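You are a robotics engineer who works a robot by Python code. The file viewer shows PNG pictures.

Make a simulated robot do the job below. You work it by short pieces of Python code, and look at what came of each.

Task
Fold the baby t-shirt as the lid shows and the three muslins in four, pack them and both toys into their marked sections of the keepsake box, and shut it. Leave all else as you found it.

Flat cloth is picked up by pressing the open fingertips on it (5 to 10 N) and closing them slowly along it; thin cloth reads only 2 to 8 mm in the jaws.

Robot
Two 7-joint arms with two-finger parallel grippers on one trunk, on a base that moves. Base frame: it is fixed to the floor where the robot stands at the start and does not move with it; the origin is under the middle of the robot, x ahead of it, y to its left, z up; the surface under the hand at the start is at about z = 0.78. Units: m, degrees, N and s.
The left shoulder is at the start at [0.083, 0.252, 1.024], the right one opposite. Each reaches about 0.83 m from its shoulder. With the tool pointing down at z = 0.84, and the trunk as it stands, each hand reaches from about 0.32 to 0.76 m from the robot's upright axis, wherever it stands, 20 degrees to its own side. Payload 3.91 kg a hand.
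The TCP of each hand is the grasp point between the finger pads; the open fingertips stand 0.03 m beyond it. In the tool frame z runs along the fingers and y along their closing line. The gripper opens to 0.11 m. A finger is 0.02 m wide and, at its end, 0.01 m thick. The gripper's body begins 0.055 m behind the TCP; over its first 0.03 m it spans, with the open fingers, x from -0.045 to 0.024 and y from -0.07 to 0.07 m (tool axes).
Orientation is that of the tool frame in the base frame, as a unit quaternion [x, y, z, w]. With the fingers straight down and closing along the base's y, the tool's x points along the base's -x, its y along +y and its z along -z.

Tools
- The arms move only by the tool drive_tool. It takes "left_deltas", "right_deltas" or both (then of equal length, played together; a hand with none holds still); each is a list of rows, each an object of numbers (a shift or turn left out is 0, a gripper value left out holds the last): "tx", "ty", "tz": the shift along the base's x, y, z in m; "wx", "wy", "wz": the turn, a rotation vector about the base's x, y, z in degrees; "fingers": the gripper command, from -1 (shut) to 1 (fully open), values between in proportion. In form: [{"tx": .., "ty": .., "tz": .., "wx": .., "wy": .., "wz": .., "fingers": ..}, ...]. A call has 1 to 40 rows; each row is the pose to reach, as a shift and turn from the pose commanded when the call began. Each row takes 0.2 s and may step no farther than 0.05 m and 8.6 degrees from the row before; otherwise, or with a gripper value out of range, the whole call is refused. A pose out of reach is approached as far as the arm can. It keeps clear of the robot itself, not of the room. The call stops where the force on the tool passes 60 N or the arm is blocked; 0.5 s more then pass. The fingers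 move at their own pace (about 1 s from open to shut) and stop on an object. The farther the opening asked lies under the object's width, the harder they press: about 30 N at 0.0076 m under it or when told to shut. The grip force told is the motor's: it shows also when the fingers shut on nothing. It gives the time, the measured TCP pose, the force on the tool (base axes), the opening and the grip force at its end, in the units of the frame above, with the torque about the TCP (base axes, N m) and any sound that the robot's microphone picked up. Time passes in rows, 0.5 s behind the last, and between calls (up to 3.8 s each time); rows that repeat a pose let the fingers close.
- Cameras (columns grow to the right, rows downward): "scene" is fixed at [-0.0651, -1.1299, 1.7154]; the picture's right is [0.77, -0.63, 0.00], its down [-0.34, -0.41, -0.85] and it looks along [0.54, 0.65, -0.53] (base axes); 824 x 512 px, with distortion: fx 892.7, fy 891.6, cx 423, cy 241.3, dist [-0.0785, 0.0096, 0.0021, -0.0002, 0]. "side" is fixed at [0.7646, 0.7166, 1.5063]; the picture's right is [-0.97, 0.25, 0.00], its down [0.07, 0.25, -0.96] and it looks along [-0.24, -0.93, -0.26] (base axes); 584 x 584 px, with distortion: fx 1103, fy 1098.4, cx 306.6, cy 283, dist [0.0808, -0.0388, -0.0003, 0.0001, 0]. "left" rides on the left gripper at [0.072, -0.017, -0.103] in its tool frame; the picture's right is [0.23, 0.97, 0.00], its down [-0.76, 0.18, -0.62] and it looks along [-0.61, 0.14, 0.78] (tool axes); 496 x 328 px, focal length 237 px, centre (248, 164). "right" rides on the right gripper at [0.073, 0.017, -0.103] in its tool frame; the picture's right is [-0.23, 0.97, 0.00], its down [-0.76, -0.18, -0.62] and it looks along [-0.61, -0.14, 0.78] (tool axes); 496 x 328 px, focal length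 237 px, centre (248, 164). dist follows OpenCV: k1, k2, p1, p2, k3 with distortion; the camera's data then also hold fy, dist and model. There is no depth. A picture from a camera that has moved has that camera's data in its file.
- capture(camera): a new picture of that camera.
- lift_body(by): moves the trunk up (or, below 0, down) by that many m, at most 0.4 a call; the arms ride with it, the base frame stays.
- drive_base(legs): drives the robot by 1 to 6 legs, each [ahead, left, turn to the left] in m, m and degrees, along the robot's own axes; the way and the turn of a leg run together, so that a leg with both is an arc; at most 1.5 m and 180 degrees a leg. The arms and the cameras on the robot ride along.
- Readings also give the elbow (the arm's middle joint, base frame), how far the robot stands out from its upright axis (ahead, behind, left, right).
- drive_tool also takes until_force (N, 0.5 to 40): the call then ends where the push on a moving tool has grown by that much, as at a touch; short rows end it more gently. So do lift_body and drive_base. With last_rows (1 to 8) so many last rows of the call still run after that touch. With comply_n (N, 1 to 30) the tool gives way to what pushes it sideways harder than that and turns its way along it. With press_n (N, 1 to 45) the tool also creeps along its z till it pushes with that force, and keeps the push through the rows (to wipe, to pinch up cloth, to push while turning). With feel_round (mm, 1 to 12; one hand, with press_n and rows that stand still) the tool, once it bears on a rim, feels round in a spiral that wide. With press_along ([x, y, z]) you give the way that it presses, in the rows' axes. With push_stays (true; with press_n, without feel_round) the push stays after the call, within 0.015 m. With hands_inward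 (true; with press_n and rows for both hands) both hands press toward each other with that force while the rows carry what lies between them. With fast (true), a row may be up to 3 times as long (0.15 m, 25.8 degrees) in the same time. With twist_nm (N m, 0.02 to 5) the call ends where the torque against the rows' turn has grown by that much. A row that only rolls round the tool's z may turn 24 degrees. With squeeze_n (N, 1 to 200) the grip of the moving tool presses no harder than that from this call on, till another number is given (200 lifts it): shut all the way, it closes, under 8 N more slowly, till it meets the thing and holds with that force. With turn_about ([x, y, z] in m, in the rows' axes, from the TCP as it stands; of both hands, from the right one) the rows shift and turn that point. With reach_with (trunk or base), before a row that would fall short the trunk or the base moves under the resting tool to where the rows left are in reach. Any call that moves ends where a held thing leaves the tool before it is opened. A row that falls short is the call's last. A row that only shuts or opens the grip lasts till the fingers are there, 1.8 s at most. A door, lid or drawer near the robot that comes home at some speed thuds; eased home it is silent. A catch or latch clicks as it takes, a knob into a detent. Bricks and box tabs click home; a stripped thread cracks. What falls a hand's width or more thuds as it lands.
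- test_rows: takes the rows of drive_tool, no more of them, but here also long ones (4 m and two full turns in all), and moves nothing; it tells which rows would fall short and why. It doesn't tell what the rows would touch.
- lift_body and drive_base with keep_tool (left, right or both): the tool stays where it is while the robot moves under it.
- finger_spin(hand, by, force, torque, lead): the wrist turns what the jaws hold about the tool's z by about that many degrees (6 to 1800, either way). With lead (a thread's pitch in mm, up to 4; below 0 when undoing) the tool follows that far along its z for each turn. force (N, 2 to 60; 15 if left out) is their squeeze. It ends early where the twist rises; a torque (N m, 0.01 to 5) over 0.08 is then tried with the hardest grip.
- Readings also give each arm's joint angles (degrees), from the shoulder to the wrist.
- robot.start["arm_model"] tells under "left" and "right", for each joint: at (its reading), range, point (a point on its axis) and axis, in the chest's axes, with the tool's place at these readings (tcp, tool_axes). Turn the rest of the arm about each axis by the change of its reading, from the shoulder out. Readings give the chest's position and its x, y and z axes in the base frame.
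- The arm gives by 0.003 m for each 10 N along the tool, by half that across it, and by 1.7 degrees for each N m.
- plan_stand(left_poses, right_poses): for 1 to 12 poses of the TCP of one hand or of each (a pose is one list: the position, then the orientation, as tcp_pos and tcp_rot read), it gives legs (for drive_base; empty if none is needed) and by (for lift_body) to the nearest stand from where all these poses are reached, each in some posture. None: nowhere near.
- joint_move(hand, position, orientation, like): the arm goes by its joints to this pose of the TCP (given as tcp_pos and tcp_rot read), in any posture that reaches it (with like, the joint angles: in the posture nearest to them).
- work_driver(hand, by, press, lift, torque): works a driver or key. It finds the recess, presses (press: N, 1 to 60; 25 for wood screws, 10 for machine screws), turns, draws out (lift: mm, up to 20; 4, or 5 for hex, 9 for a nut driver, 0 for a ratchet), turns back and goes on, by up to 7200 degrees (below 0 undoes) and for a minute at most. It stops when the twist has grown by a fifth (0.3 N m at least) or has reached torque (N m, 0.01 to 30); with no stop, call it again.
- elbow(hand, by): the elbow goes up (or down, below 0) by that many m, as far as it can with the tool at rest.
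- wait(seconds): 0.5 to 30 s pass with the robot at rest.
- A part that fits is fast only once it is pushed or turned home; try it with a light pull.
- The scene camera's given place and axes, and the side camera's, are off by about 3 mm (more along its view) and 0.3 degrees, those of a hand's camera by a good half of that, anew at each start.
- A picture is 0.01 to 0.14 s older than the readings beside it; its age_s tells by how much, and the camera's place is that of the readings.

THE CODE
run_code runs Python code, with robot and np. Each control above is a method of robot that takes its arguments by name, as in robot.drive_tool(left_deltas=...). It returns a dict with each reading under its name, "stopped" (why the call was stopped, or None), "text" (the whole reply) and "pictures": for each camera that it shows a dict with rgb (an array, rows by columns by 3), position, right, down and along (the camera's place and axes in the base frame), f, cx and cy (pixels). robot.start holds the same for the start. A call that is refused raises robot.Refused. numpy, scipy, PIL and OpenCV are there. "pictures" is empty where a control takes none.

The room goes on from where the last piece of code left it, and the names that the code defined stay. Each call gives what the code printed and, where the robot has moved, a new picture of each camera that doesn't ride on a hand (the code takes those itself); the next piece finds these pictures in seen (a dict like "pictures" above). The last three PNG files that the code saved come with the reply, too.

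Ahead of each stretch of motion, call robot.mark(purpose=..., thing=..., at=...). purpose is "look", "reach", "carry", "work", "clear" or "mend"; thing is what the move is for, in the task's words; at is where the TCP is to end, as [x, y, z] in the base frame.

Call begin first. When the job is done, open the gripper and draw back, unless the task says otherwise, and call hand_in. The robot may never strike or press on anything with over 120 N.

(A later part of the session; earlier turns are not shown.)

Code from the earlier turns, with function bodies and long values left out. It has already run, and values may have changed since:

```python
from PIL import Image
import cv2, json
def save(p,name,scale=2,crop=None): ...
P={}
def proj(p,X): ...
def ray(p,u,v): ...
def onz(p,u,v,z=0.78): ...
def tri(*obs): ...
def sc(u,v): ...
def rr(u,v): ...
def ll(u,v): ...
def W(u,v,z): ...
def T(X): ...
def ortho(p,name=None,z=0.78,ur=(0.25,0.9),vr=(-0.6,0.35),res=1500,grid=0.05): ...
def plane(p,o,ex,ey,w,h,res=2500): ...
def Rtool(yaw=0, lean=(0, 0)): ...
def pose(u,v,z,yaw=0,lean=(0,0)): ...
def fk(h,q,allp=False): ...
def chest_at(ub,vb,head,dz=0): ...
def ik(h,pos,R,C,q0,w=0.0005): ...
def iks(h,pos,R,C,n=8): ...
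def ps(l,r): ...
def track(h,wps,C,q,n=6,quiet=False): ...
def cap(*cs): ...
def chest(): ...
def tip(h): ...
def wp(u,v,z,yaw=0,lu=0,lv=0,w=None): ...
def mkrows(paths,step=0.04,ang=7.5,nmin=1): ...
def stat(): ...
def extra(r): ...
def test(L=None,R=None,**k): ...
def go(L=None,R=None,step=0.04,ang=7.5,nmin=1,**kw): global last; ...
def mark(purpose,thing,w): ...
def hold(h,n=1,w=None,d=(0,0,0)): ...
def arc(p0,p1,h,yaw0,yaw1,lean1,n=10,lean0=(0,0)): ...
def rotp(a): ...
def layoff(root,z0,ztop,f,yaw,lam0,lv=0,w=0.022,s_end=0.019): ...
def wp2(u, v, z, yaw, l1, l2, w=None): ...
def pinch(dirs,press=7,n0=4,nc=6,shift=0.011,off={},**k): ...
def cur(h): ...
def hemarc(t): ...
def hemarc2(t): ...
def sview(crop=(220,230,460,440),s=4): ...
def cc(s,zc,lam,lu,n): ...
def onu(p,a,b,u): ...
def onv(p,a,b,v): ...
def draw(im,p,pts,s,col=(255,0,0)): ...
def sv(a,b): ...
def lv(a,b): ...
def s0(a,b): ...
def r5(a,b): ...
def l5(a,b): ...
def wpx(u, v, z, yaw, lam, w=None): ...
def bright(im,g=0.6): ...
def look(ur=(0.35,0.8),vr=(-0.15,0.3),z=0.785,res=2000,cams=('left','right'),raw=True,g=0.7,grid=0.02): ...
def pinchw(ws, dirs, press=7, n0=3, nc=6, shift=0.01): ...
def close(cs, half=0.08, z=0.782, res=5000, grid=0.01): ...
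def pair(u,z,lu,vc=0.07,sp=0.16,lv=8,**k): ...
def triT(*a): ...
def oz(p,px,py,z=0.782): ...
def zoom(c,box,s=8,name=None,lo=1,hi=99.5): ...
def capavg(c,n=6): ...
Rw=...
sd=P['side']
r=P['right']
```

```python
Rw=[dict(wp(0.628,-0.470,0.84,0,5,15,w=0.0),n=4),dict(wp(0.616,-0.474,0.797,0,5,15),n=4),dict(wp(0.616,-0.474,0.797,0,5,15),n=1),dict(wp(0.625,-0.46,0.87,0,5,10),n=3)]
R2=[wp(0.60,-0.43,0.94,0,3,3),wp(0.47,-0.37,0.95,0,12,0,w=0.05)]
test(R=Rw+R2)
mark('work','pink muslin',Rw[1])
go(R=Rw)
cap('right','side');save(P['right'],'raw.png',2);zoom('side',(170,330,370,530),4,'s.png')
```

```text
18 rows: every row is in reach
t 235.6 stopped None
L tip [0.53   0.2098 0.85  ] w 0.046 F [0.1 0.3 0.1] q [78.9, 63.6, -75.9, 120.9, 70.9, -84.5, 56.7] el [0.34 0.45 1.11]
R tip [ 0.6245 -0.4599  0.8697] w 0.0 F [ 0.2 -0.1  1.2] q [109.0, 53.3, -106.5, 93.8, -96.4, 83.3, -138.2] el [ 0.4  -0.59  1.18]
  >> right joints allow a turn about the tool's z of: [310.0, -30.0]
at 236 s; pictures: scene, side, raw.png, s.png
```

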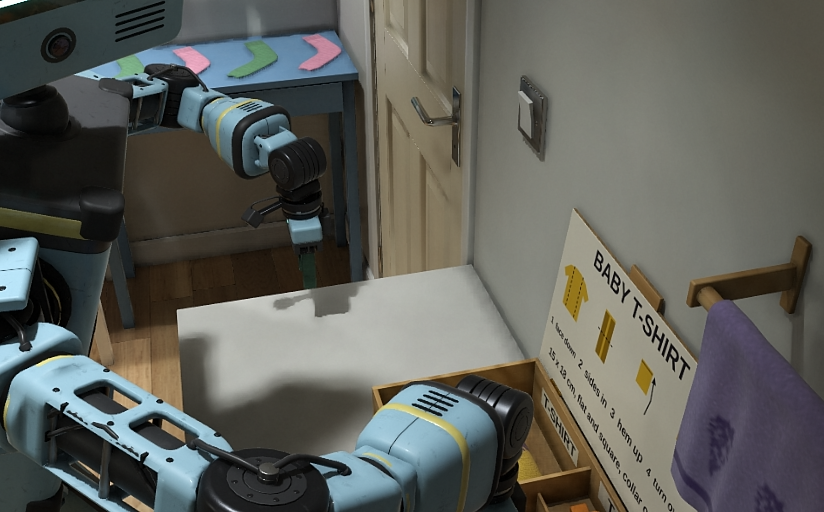

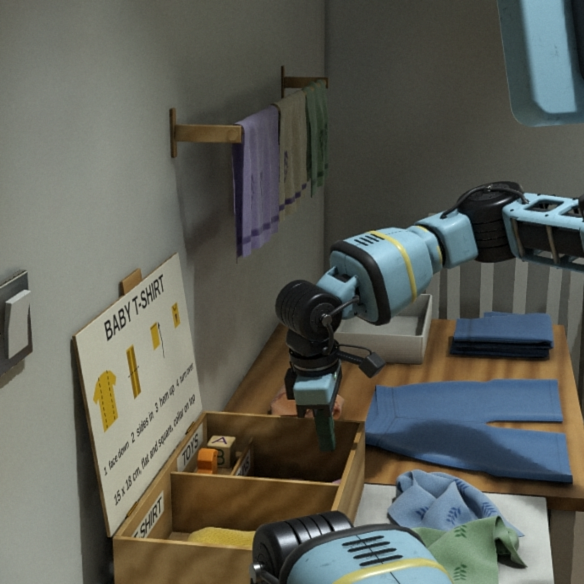

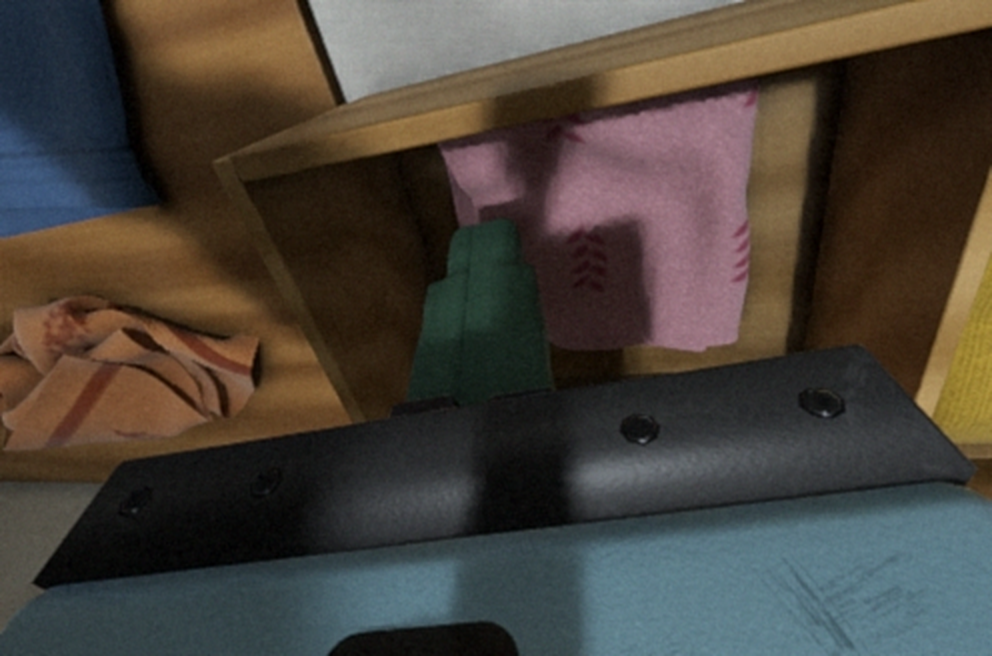

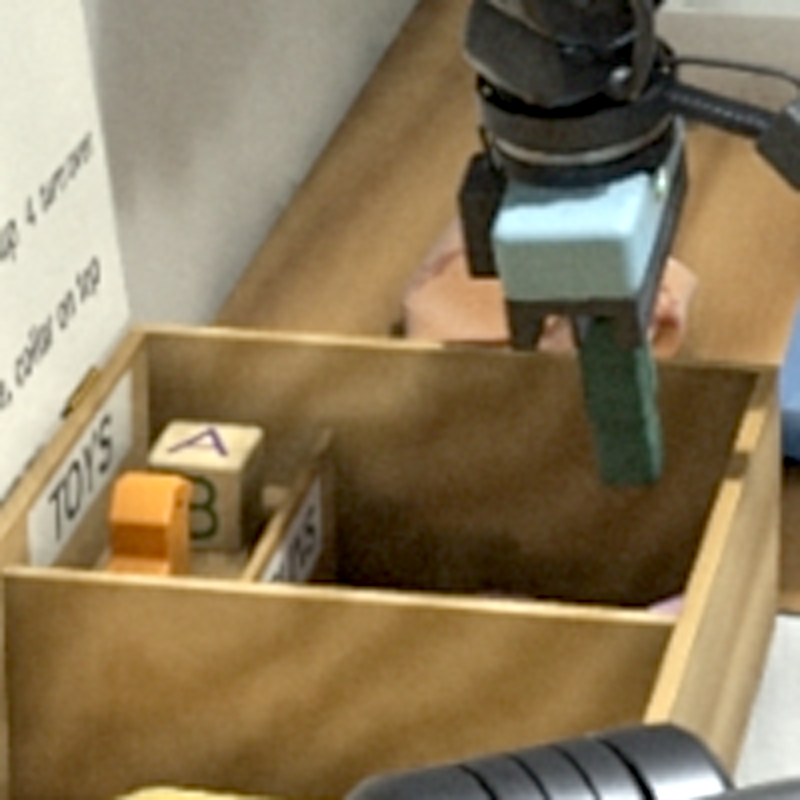

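```python
R2=[wp(0.61,-0.44,0.925,0,4,4),wp(0.52,-0.39,0.94,0,8,0,w=0.03),wp(0.42,-0.34,0.93,0,10,0,w=0.05)]
test(R=R2)
mark('reach','green muslin',R2[-1])
go(R=R2)
capavg('right',3);capavg('side',2)
Image.fromarray(bright(cv2.resize(P['right']['rgb'],None,fx=3,fy=3,interpolation=cv2.INTER_CUBIC),0.7)).save('raw.png')
Image.fromarray(bright(ortho(P['right'],z=0.785,ur=(0.30,0.62),vr=(-0.58,-0.18),res=3000,grid=0.02),0.7)).save('ort.png')
zoom('side',(360,450,560,584),6,'s.png')
```

```text
8 rows: every row is in reach
t 237.7 stopped None
L tip [0.53   0.2099 0.8502] w 0.046 F [0.1 0.4 0.2] q [78.9, 63.6, -75.9, 120.9, 70.9, -84.5, 56.7] el [0.34 0.45 1.11]
R tip [ 0.4204 -0.3396  0.93  ] w 0.0504 F [-0.2 -0.2  1.1] q [112.9, 64.2, -103.5, 139.7, -88.4, 84.5, -105.1] el [ 0.35 -0.63  1.19]
  >> right joints allow a turn about the tool's z of: [270.0, -60.0]
at 238 s; pictures: scene, side, raw.png, ort.png, s.png
```

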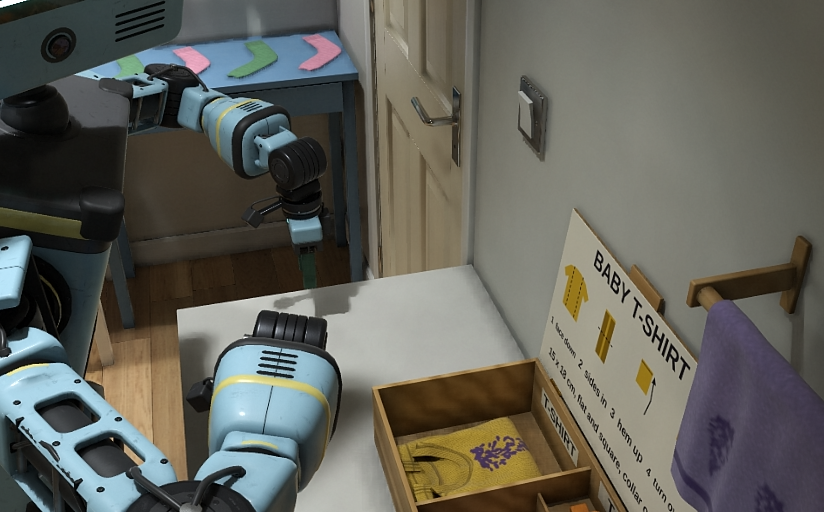

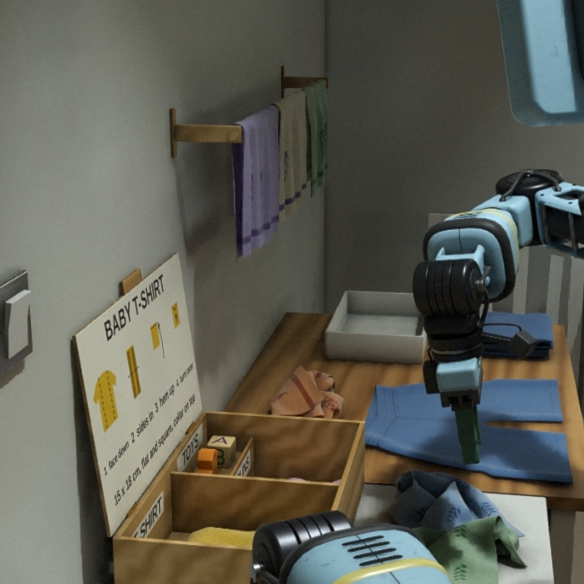

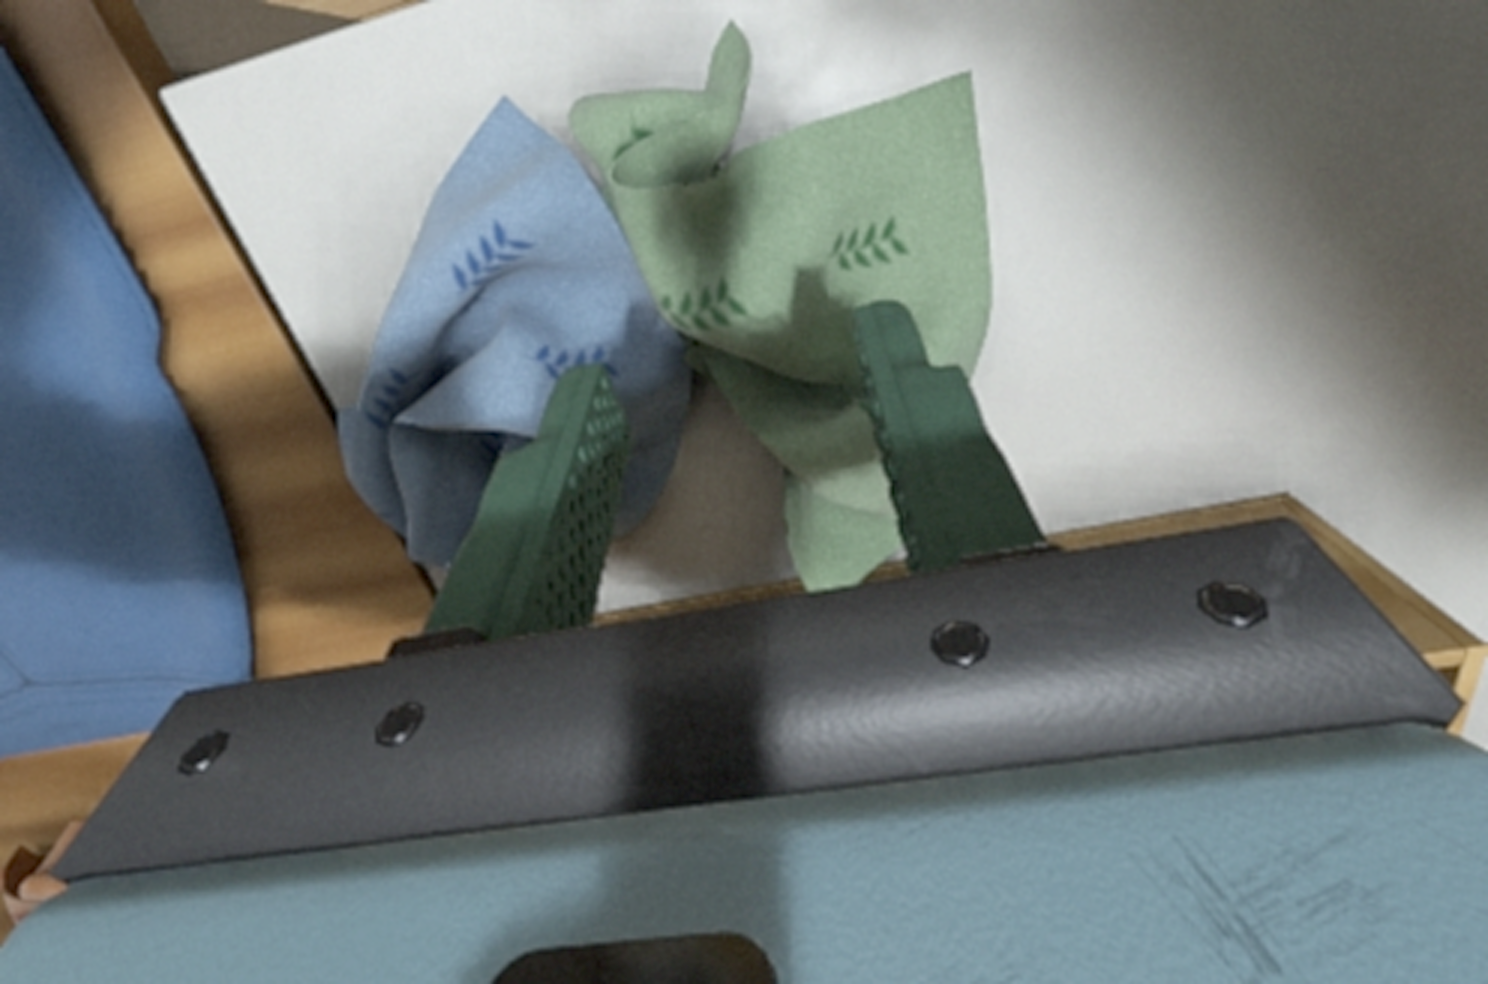

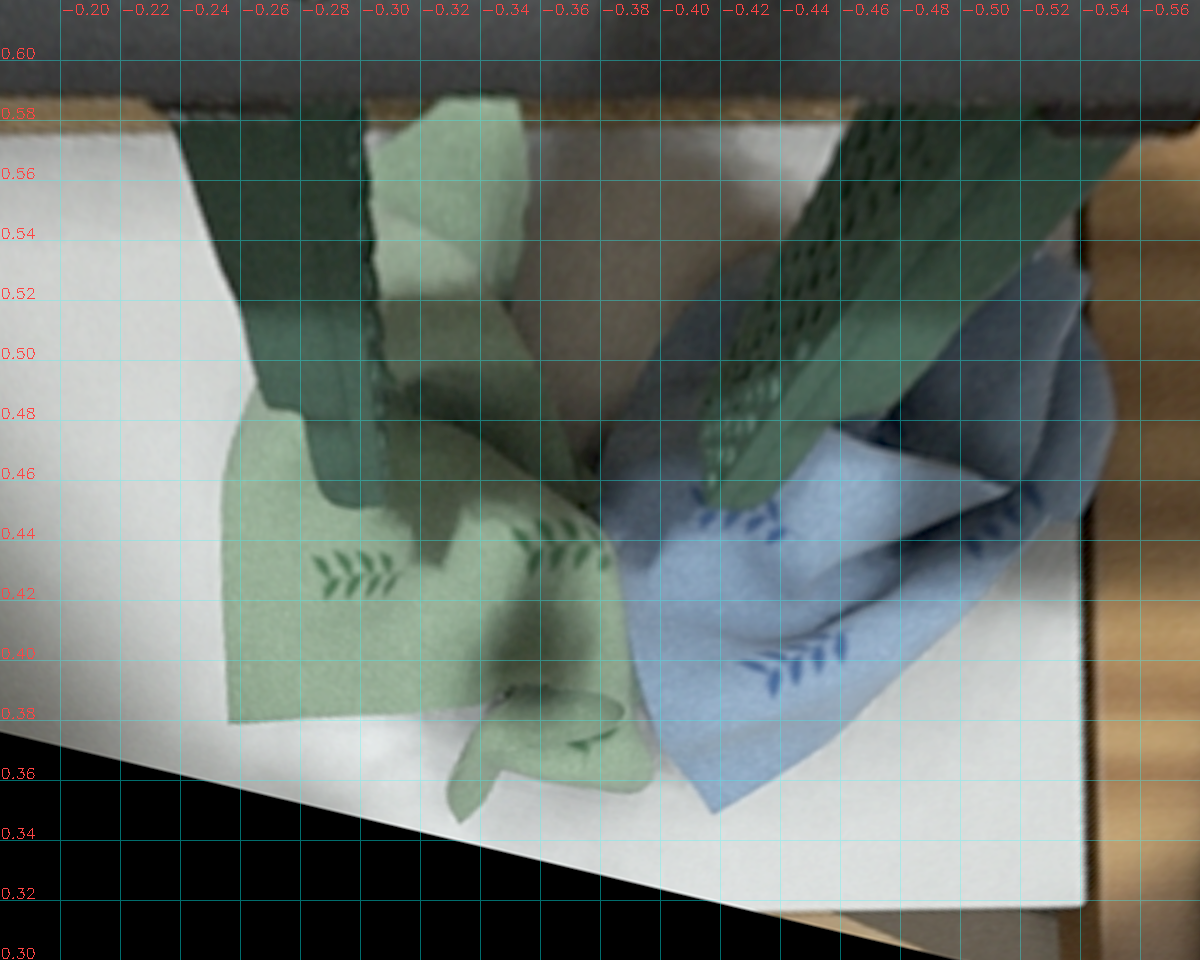

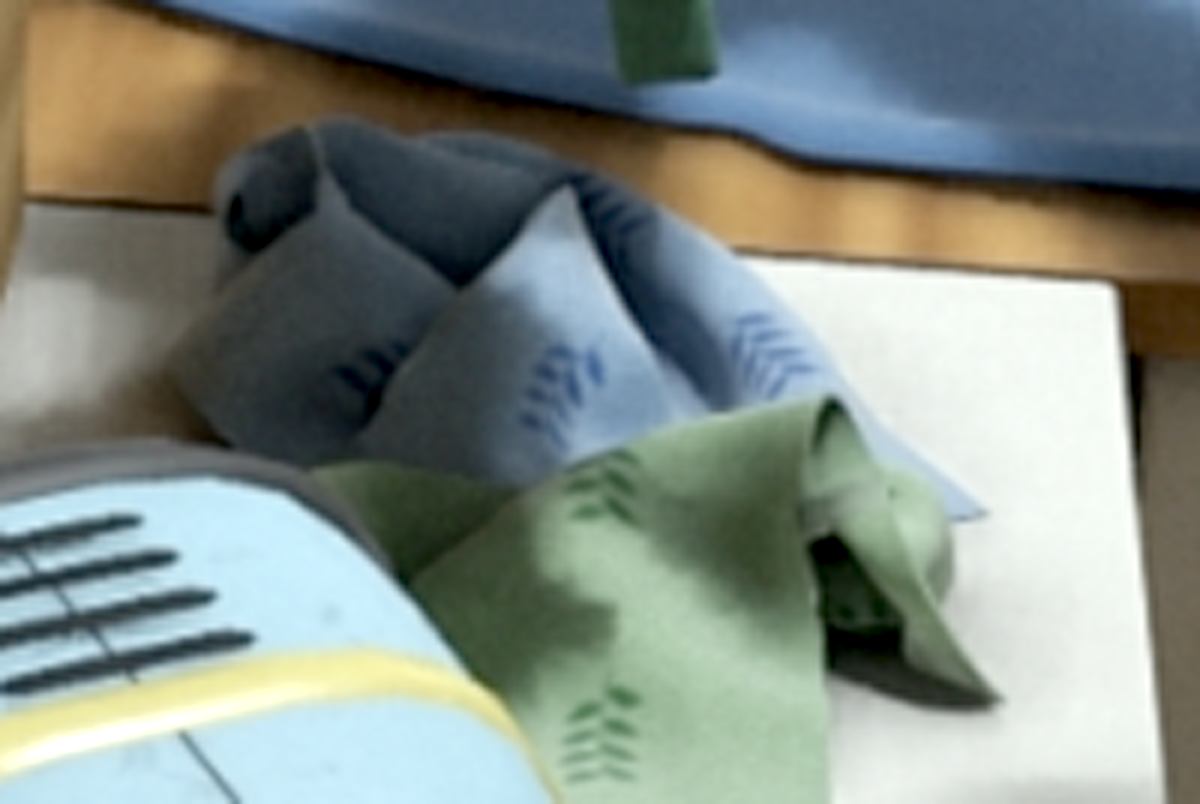

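```python
w0=wp(0.412,-0.272,0.82,-88,0,0,w=0.05);w2=wp(0.409,-0.268,0.7815,-88,w=0.05)
test(R=[w0,w2])
lift=[wp(0.42,-0.24,0.90,-75,3,0),wp(0.50,-0.10,1.08,-35,0,-10),wp(0.56,0.02,1.14,0,0,-20)]
test(R=[w0,w2]+lift,step=0.05,ang=8.5)
```

```text
13 rows: every row is in reach
25 rows: every row is in reach
at 238 s; pictures: scene, side
```

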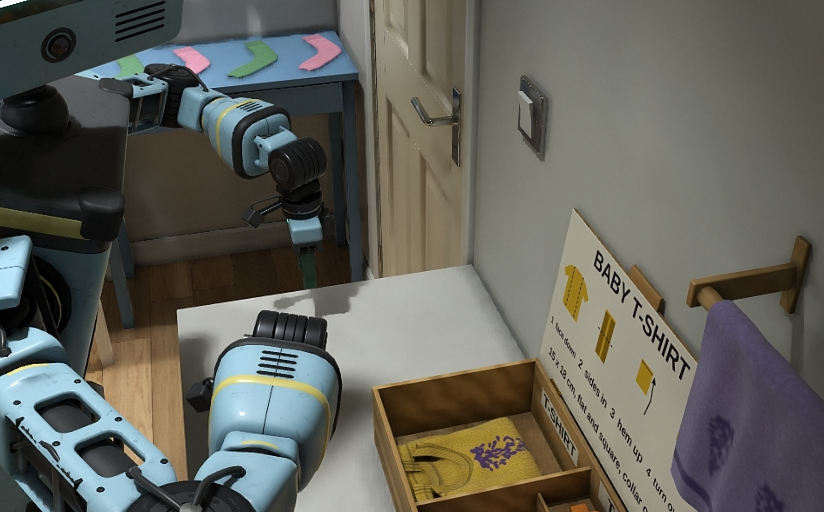

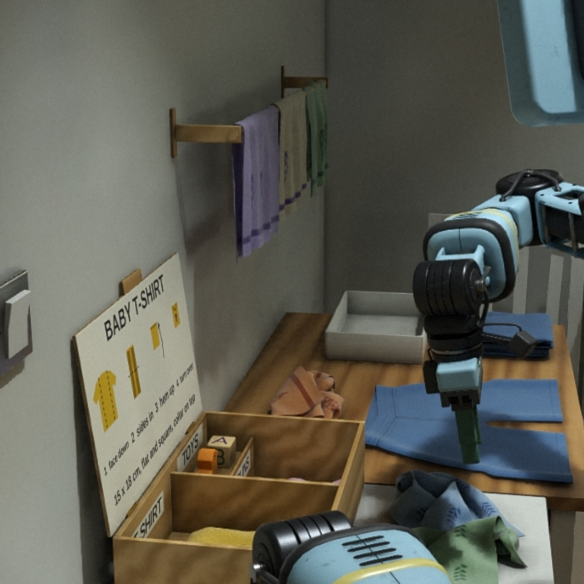

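```python
w0=wp(0.410,-0.266,0.825,-90,0,0,w=0.05)
mark('reach','green muslin',w2)
go(R=[w0])
close({'right':(0.43,-0.31)},half=0.10,z=0.783,res=4500)
```

```text
t 240.6 stopped None
L tip [0.53   0.2096 0.8503] w 0.046 F [0.  0.1 0.1] q [78.8, 63.5, -76.0, 120.8, 70.8, -84.4, 56.6] el [0.34 0.45 1.11]
R tip [ 0.4113 -0.267   0.8249] w 0.0504 F [-0.1 -0.   0.2] q [92.7, 48.3, -106.9, 139.2, -121.3, 80.0, 5.4] el [ 0.41 -0.57  1.11]
  >> right joints allow a turn about the tool's z of: [190.0, -200.0]
at 241 s; pictures: scene, side, raw.png, ort.png
```

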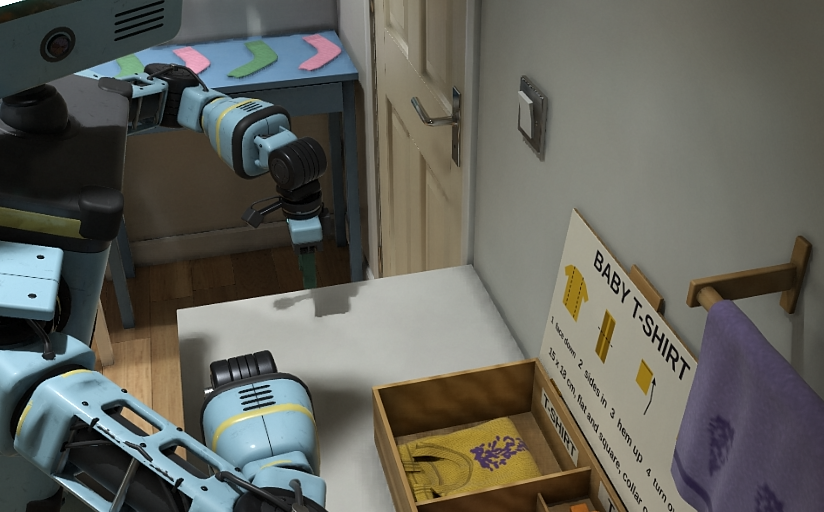

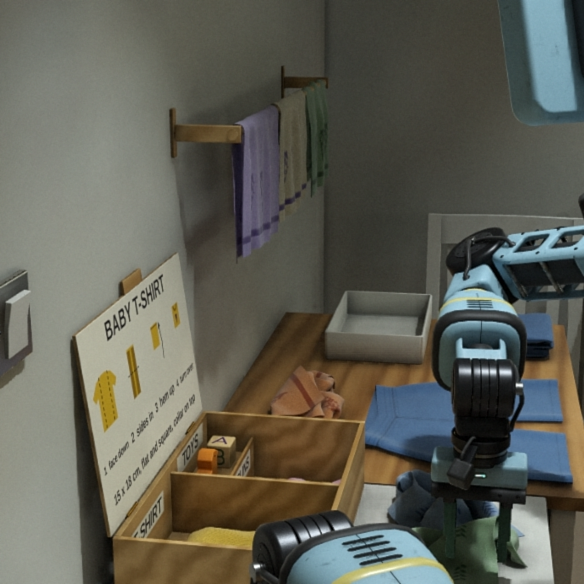

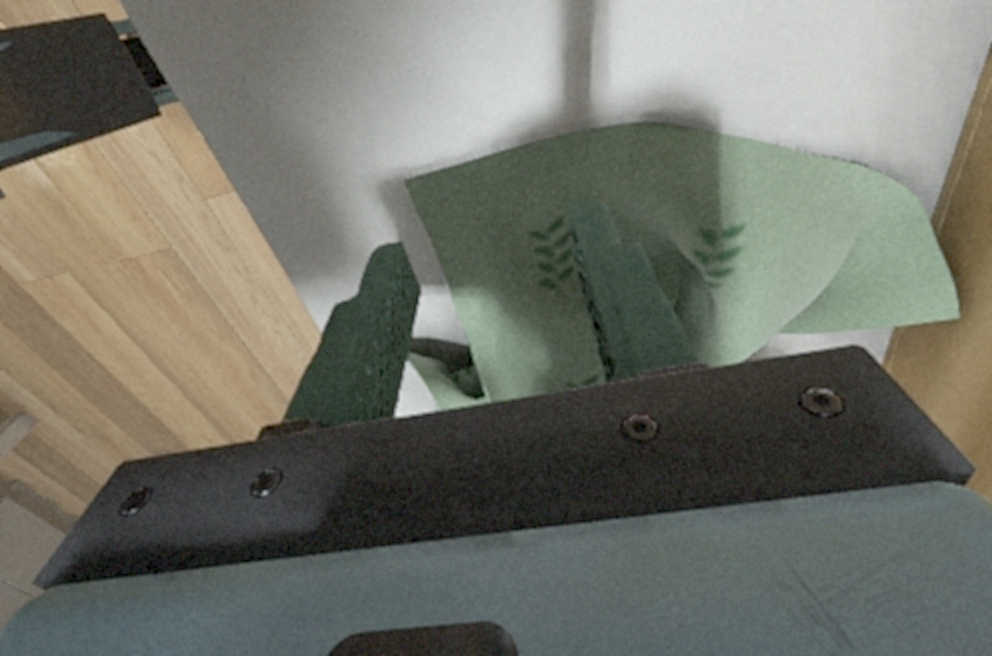

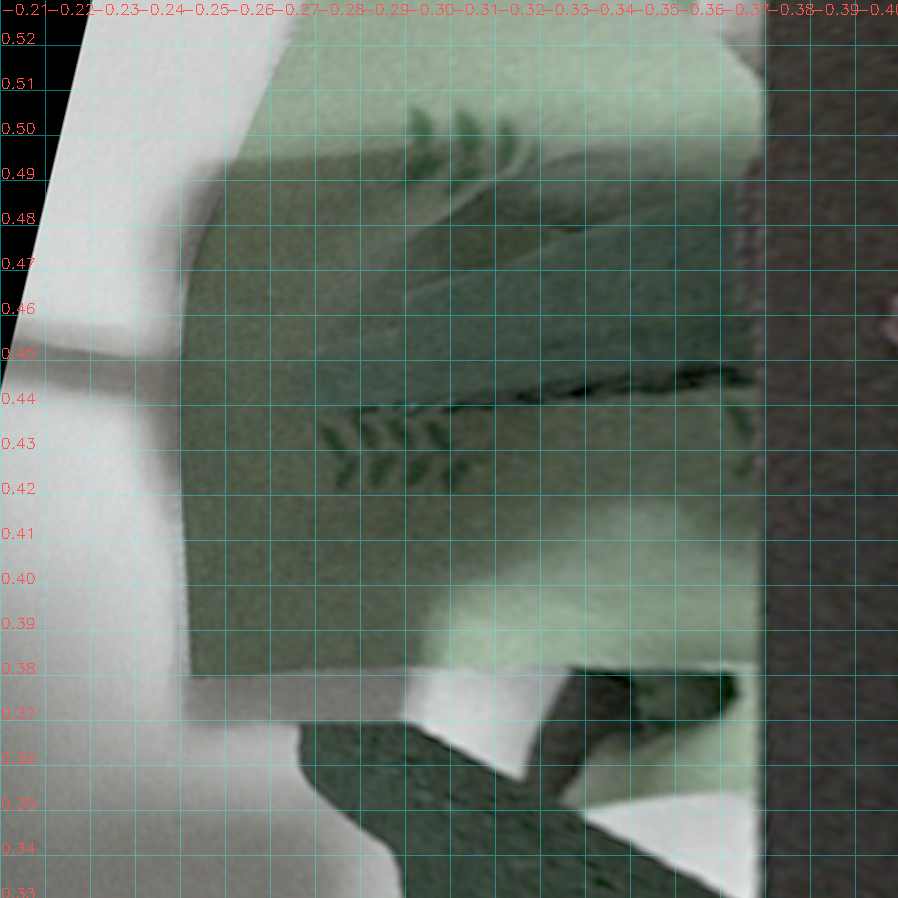

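```python
w2=wp(0.410,-0.264,0.7815,-90,w=0.05)
go(R=[dict(w2,n=3)])
pinchw({'R':w2},{'R':(1,0)},press=7,n0=3,nc=8,shift=0.008)
capavg('right',2)
Image.fromarray(bright(cv2.resize(P['right']['rgb'],None,fx=3,fy=3,interpolation=cv2.INTER_CUBIC),0.7)).save('raw.png')
Image.fromarray(bright(ortho(P['right'],z=0.783,ur=(0.34,0.62),vr=(-0.40,-0.18),res=3500,grid=0.02),0.7)).save('ort.png')
```

```text
t 241.6 stopped None
L tip [0.53   0.2097 0.8504] w 0.046 F [0.1 0.  0.1] q [78.8, 63.5, -76.0, 120.8, 70.8, -84.4, 56.6] el [0.34 0.45 1.11]
R tip [ 0.4094 -0.2638  0.782 ] w 0.0504 F [-0.3 -0.3  3. ] q [87.5, 46.5, -109.2, 134.0, -127.1, 76.8, 4.3] el [ 0.41 -0.56  1.09]
  >> right joints allow a turn about the tool's z of: [210.0, -200.0]
t 245.1 stopped None
L tip [0.5298 0.2096 0.8503] w 0.046 F [ 0.  -0.1  0.1] q [78.8, 63.5, -76.0, 120.8, 70.8, -84.4, 56.6] el [0.34 0.45 1.11]
R tip [ 0.4179 -0.2631  0.7791] w 0.0026 F [-0.5 -0.8  6.9] q [87.8, 46.0, -108.5, 132.5, -125.7, 76.7, 3.1] el [ 0.41 -0.56  1.09]
  >> left_mean force: [0.03, -0.02, 0.03]
  >> right_mean force: [-0.74, -0.41, 6.81]
  >> right joints allow a turn about the tool's z of: [210.0, -200.0]
at 245 s; pictures: scene, side, raw.png, ort.png
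```

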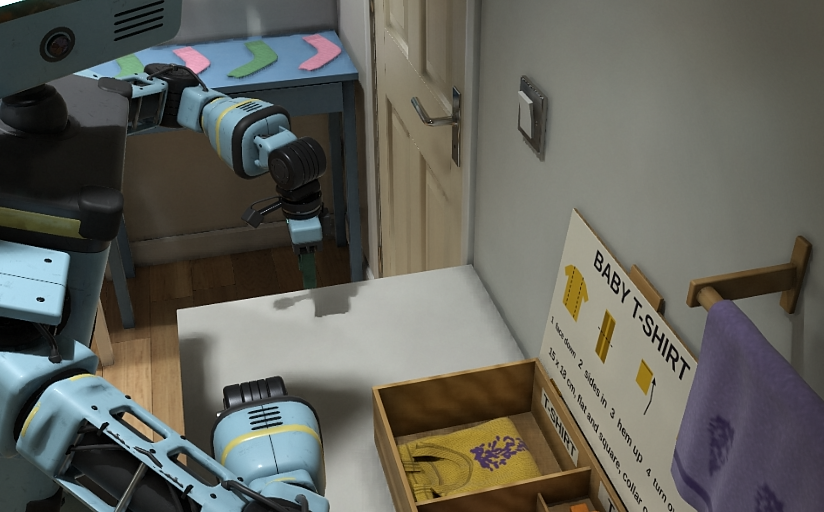

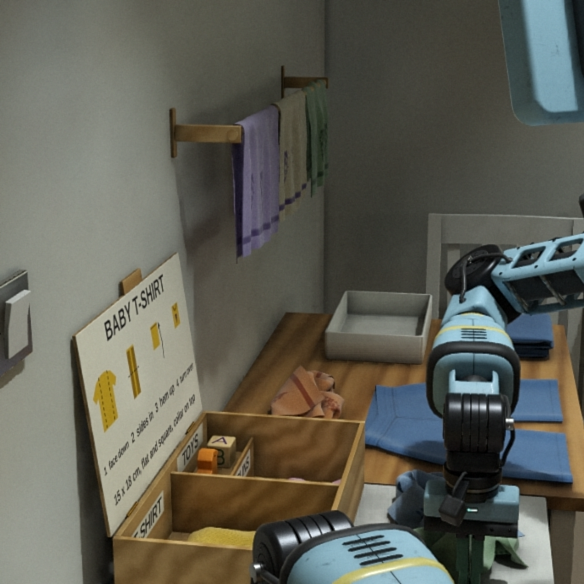

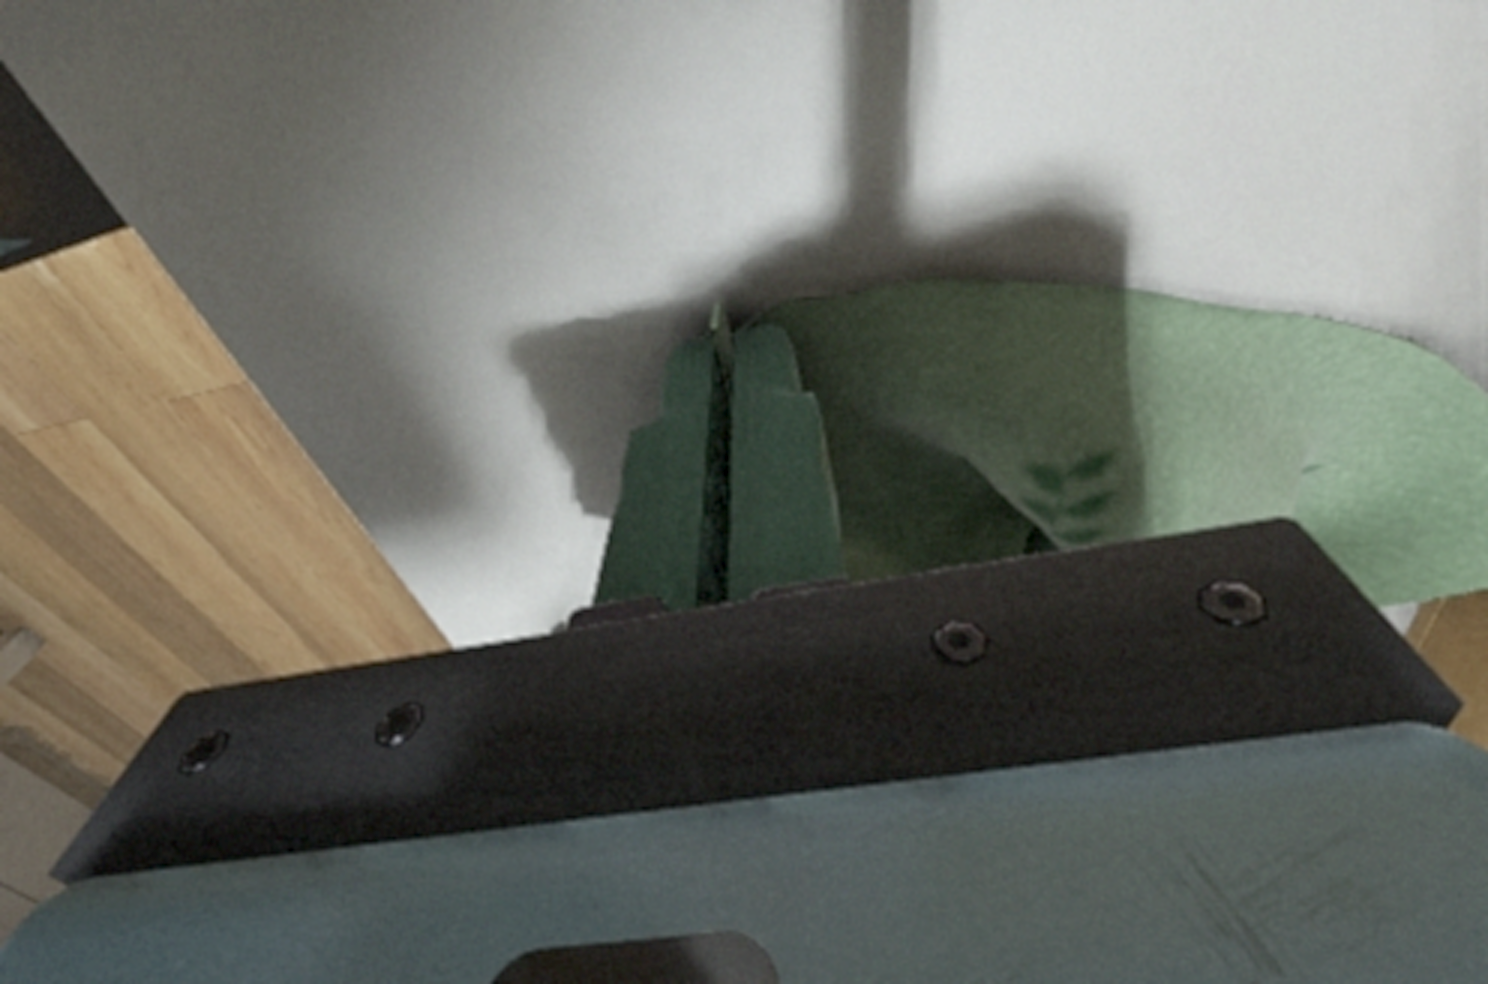

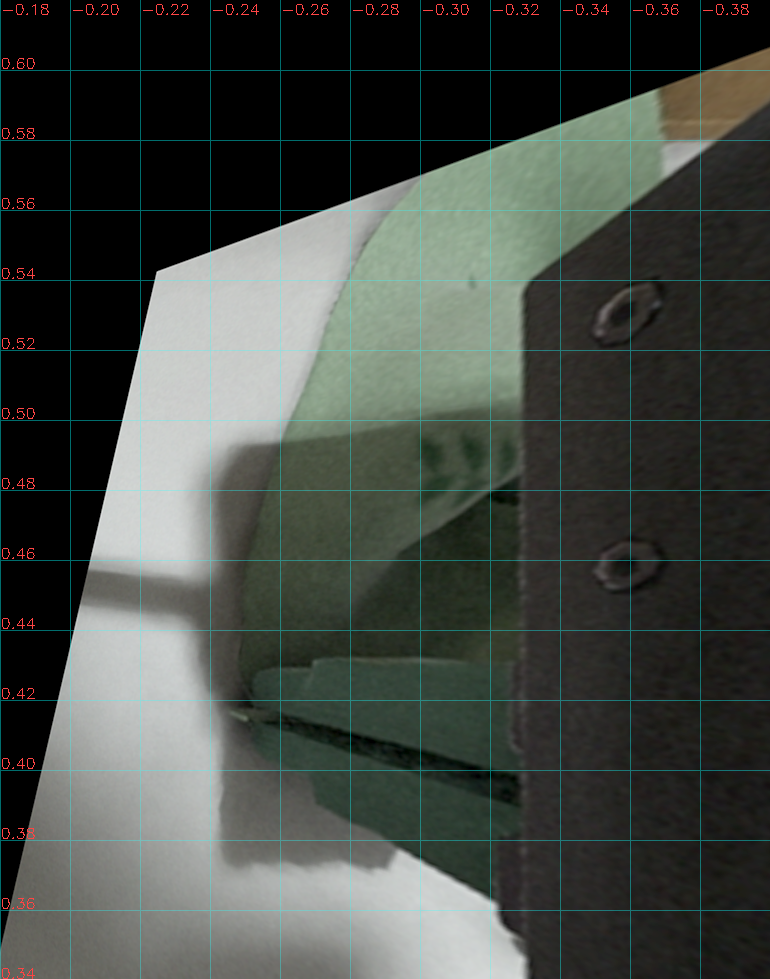

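```python
Rw=[dict(wp(0.405,-0.255,0.795,-90,0,3),n=4),dict(wp(0.362,-0.215,0.80,-80,0,9),n=7)]
Lw=[dict(wp(0.535,0.10,0.90,-20,0,0,w=0.05),n=4),dict(wp(0.535,-0.10,0.90,-65,3,5),n=7)]
test(Lw,Rw)
```

```text
11 rows: every row is in reach
at 245 s; pictures: scene, side
```

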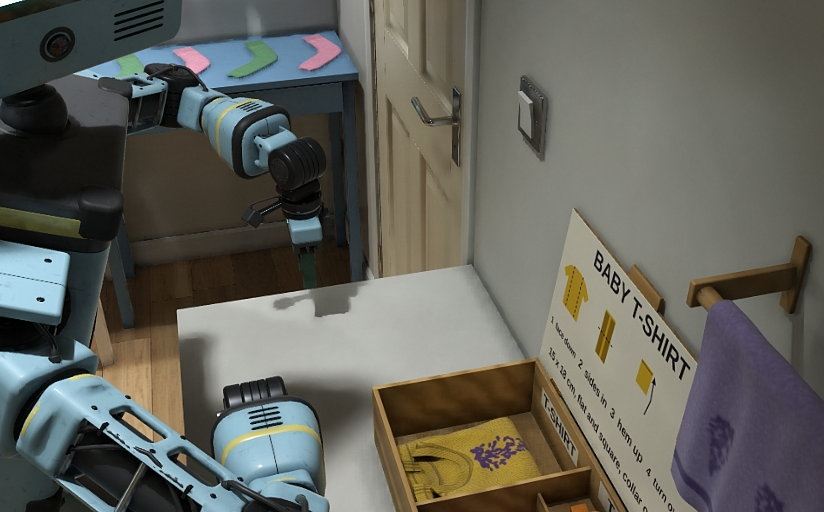

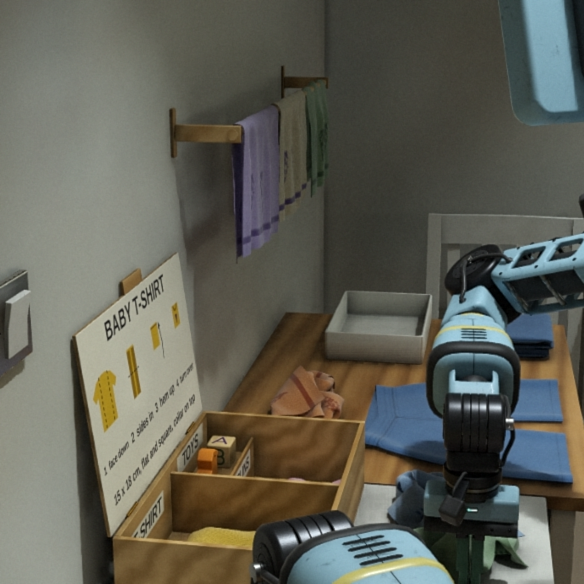

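```python
mark('reach','green muslin',Lw[-1])
go(L=Lw,R=Rw)
look(ur=(0.32,0.62),vr=(-0.44,-0.14),z=0.783,res=3200,cams=('left','right'))
```

```text
t 248.0 stopped None
L tip [ 0.5357 -0.1003  0.9   ] w 0.0491 F [ 0.   0.2 -0.1] q [91.0, 15.1, -81.6, 103.5, 75.7, -92.4, 21.2] el [0.5  0.22 1.09]
R tip [ 0.3621 -0.2155  0.8003] w 0.0026 F [ 0.1 -0.2  0.6] q [86.8, 27.7, -110.0, 135.9, -123.2, 93.5, 13.4] el [ 0.46 -0.47  1.06]
  >> left joints allow a turn about the tool's z of: [190.0, -160.0]
  >> right joints allow a turn about the tool's z of: [170.0, -210.0]
at 248 s; pictures: scene, side, raw.png, ort.png
```

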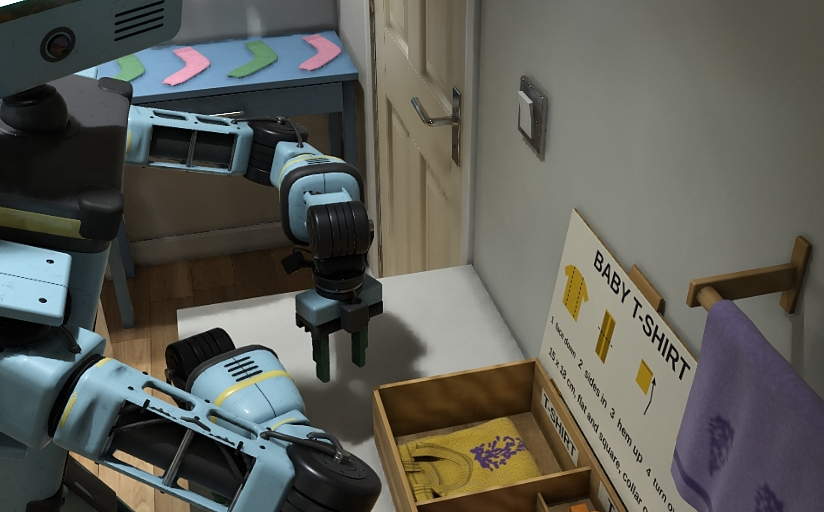

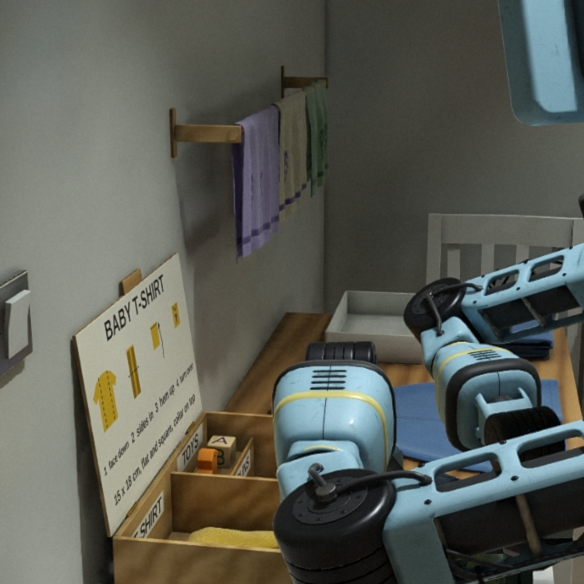

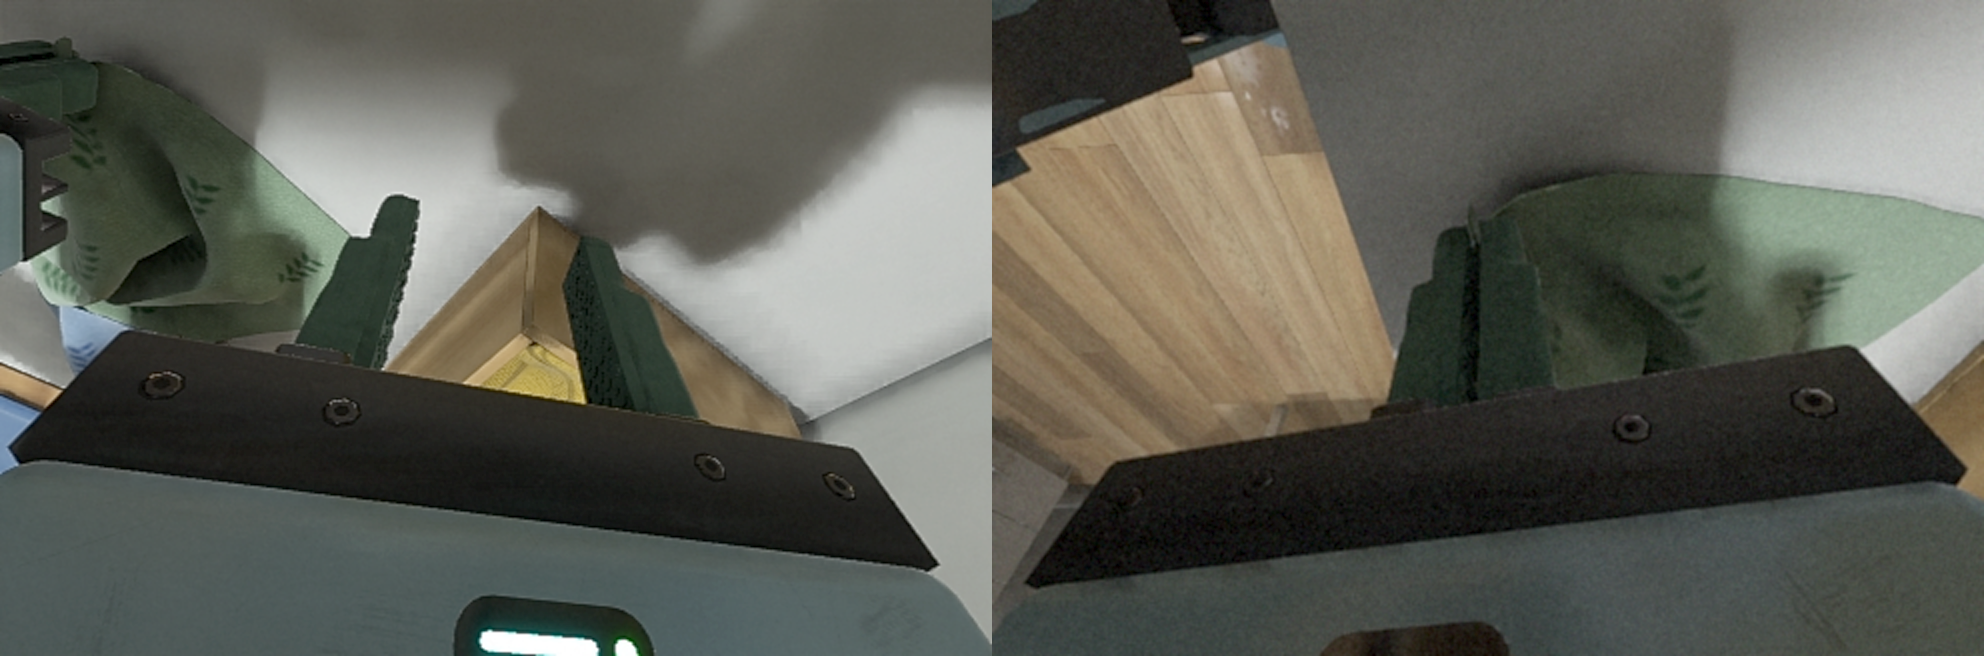

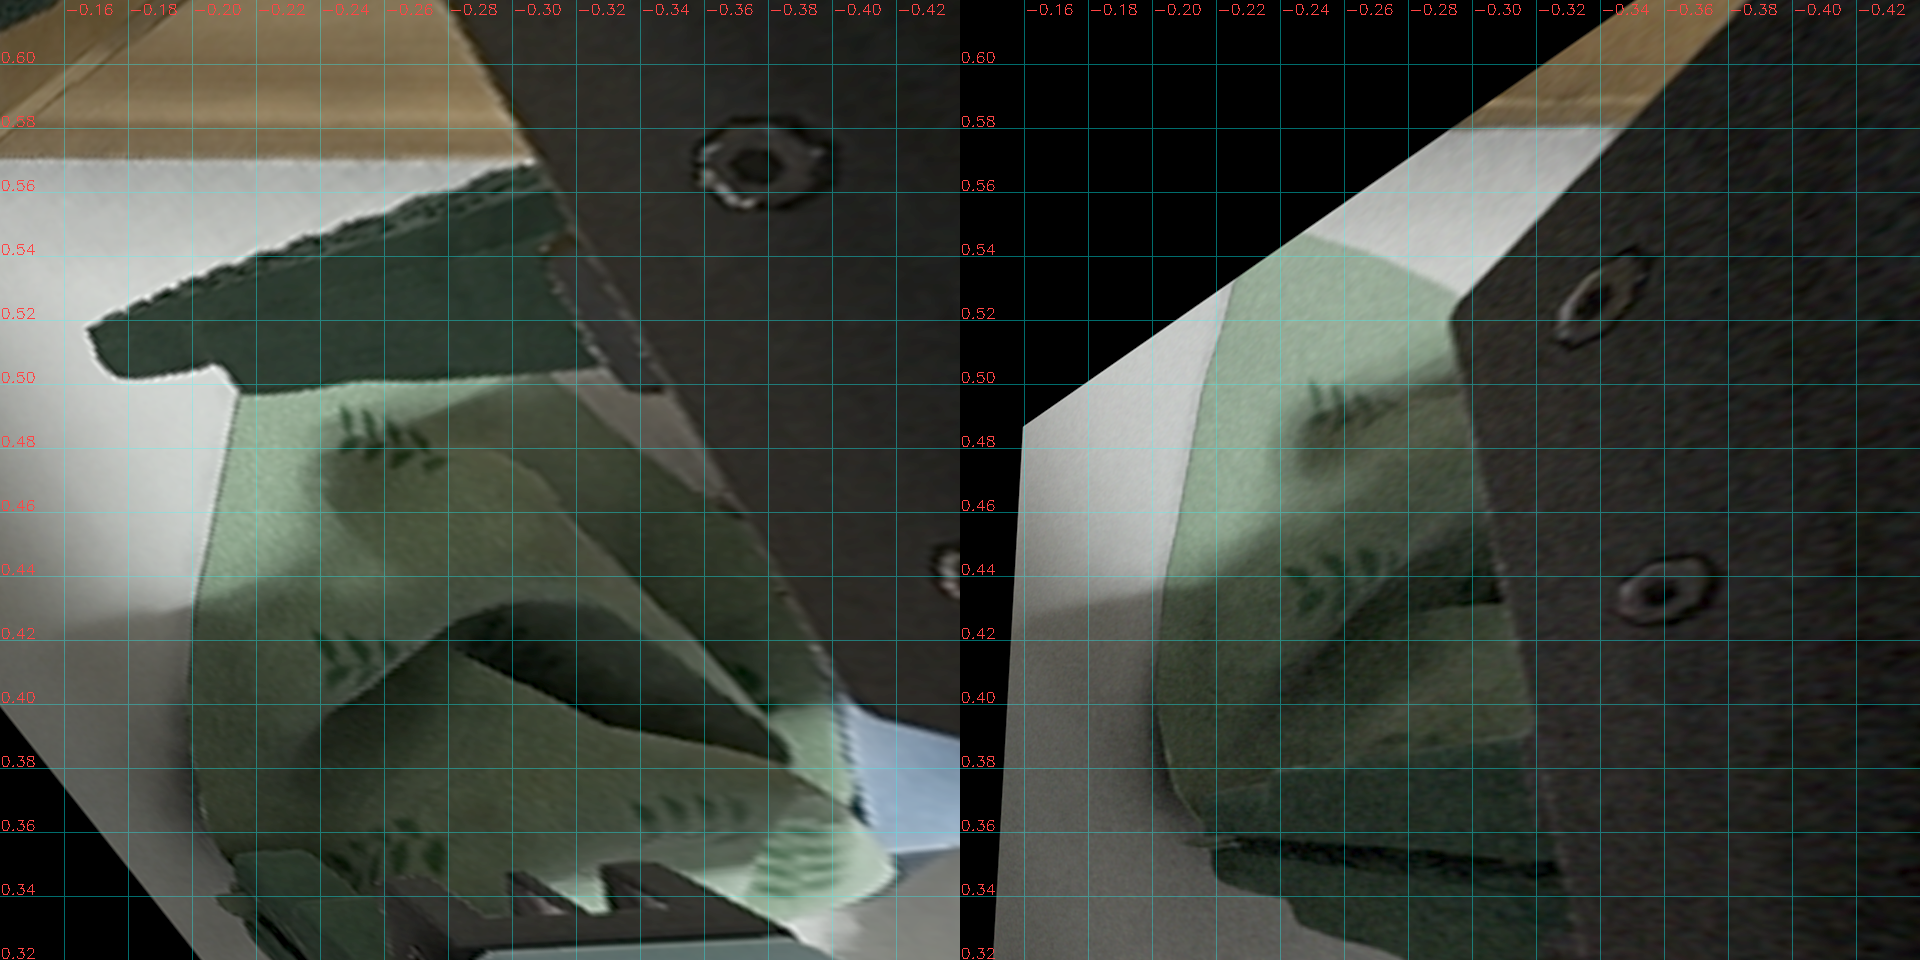

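```python
Rw=[dict(wp(0.340,-0.203,0.815,-85,0,10),n=4),dict(wp(0.340,-0.203,0.815,-85,0,10),n=2)]
Lw=[dict(wp(0.505,-0.18,0.86,-88,1,2),n=4),dict(wp(0.489,-0.222,0.825,-100,0,0),n=2)]
test(Lw,Rw)
```

```text
6 rows: every row is in reach
at 248 s; pictures: scene, side
```

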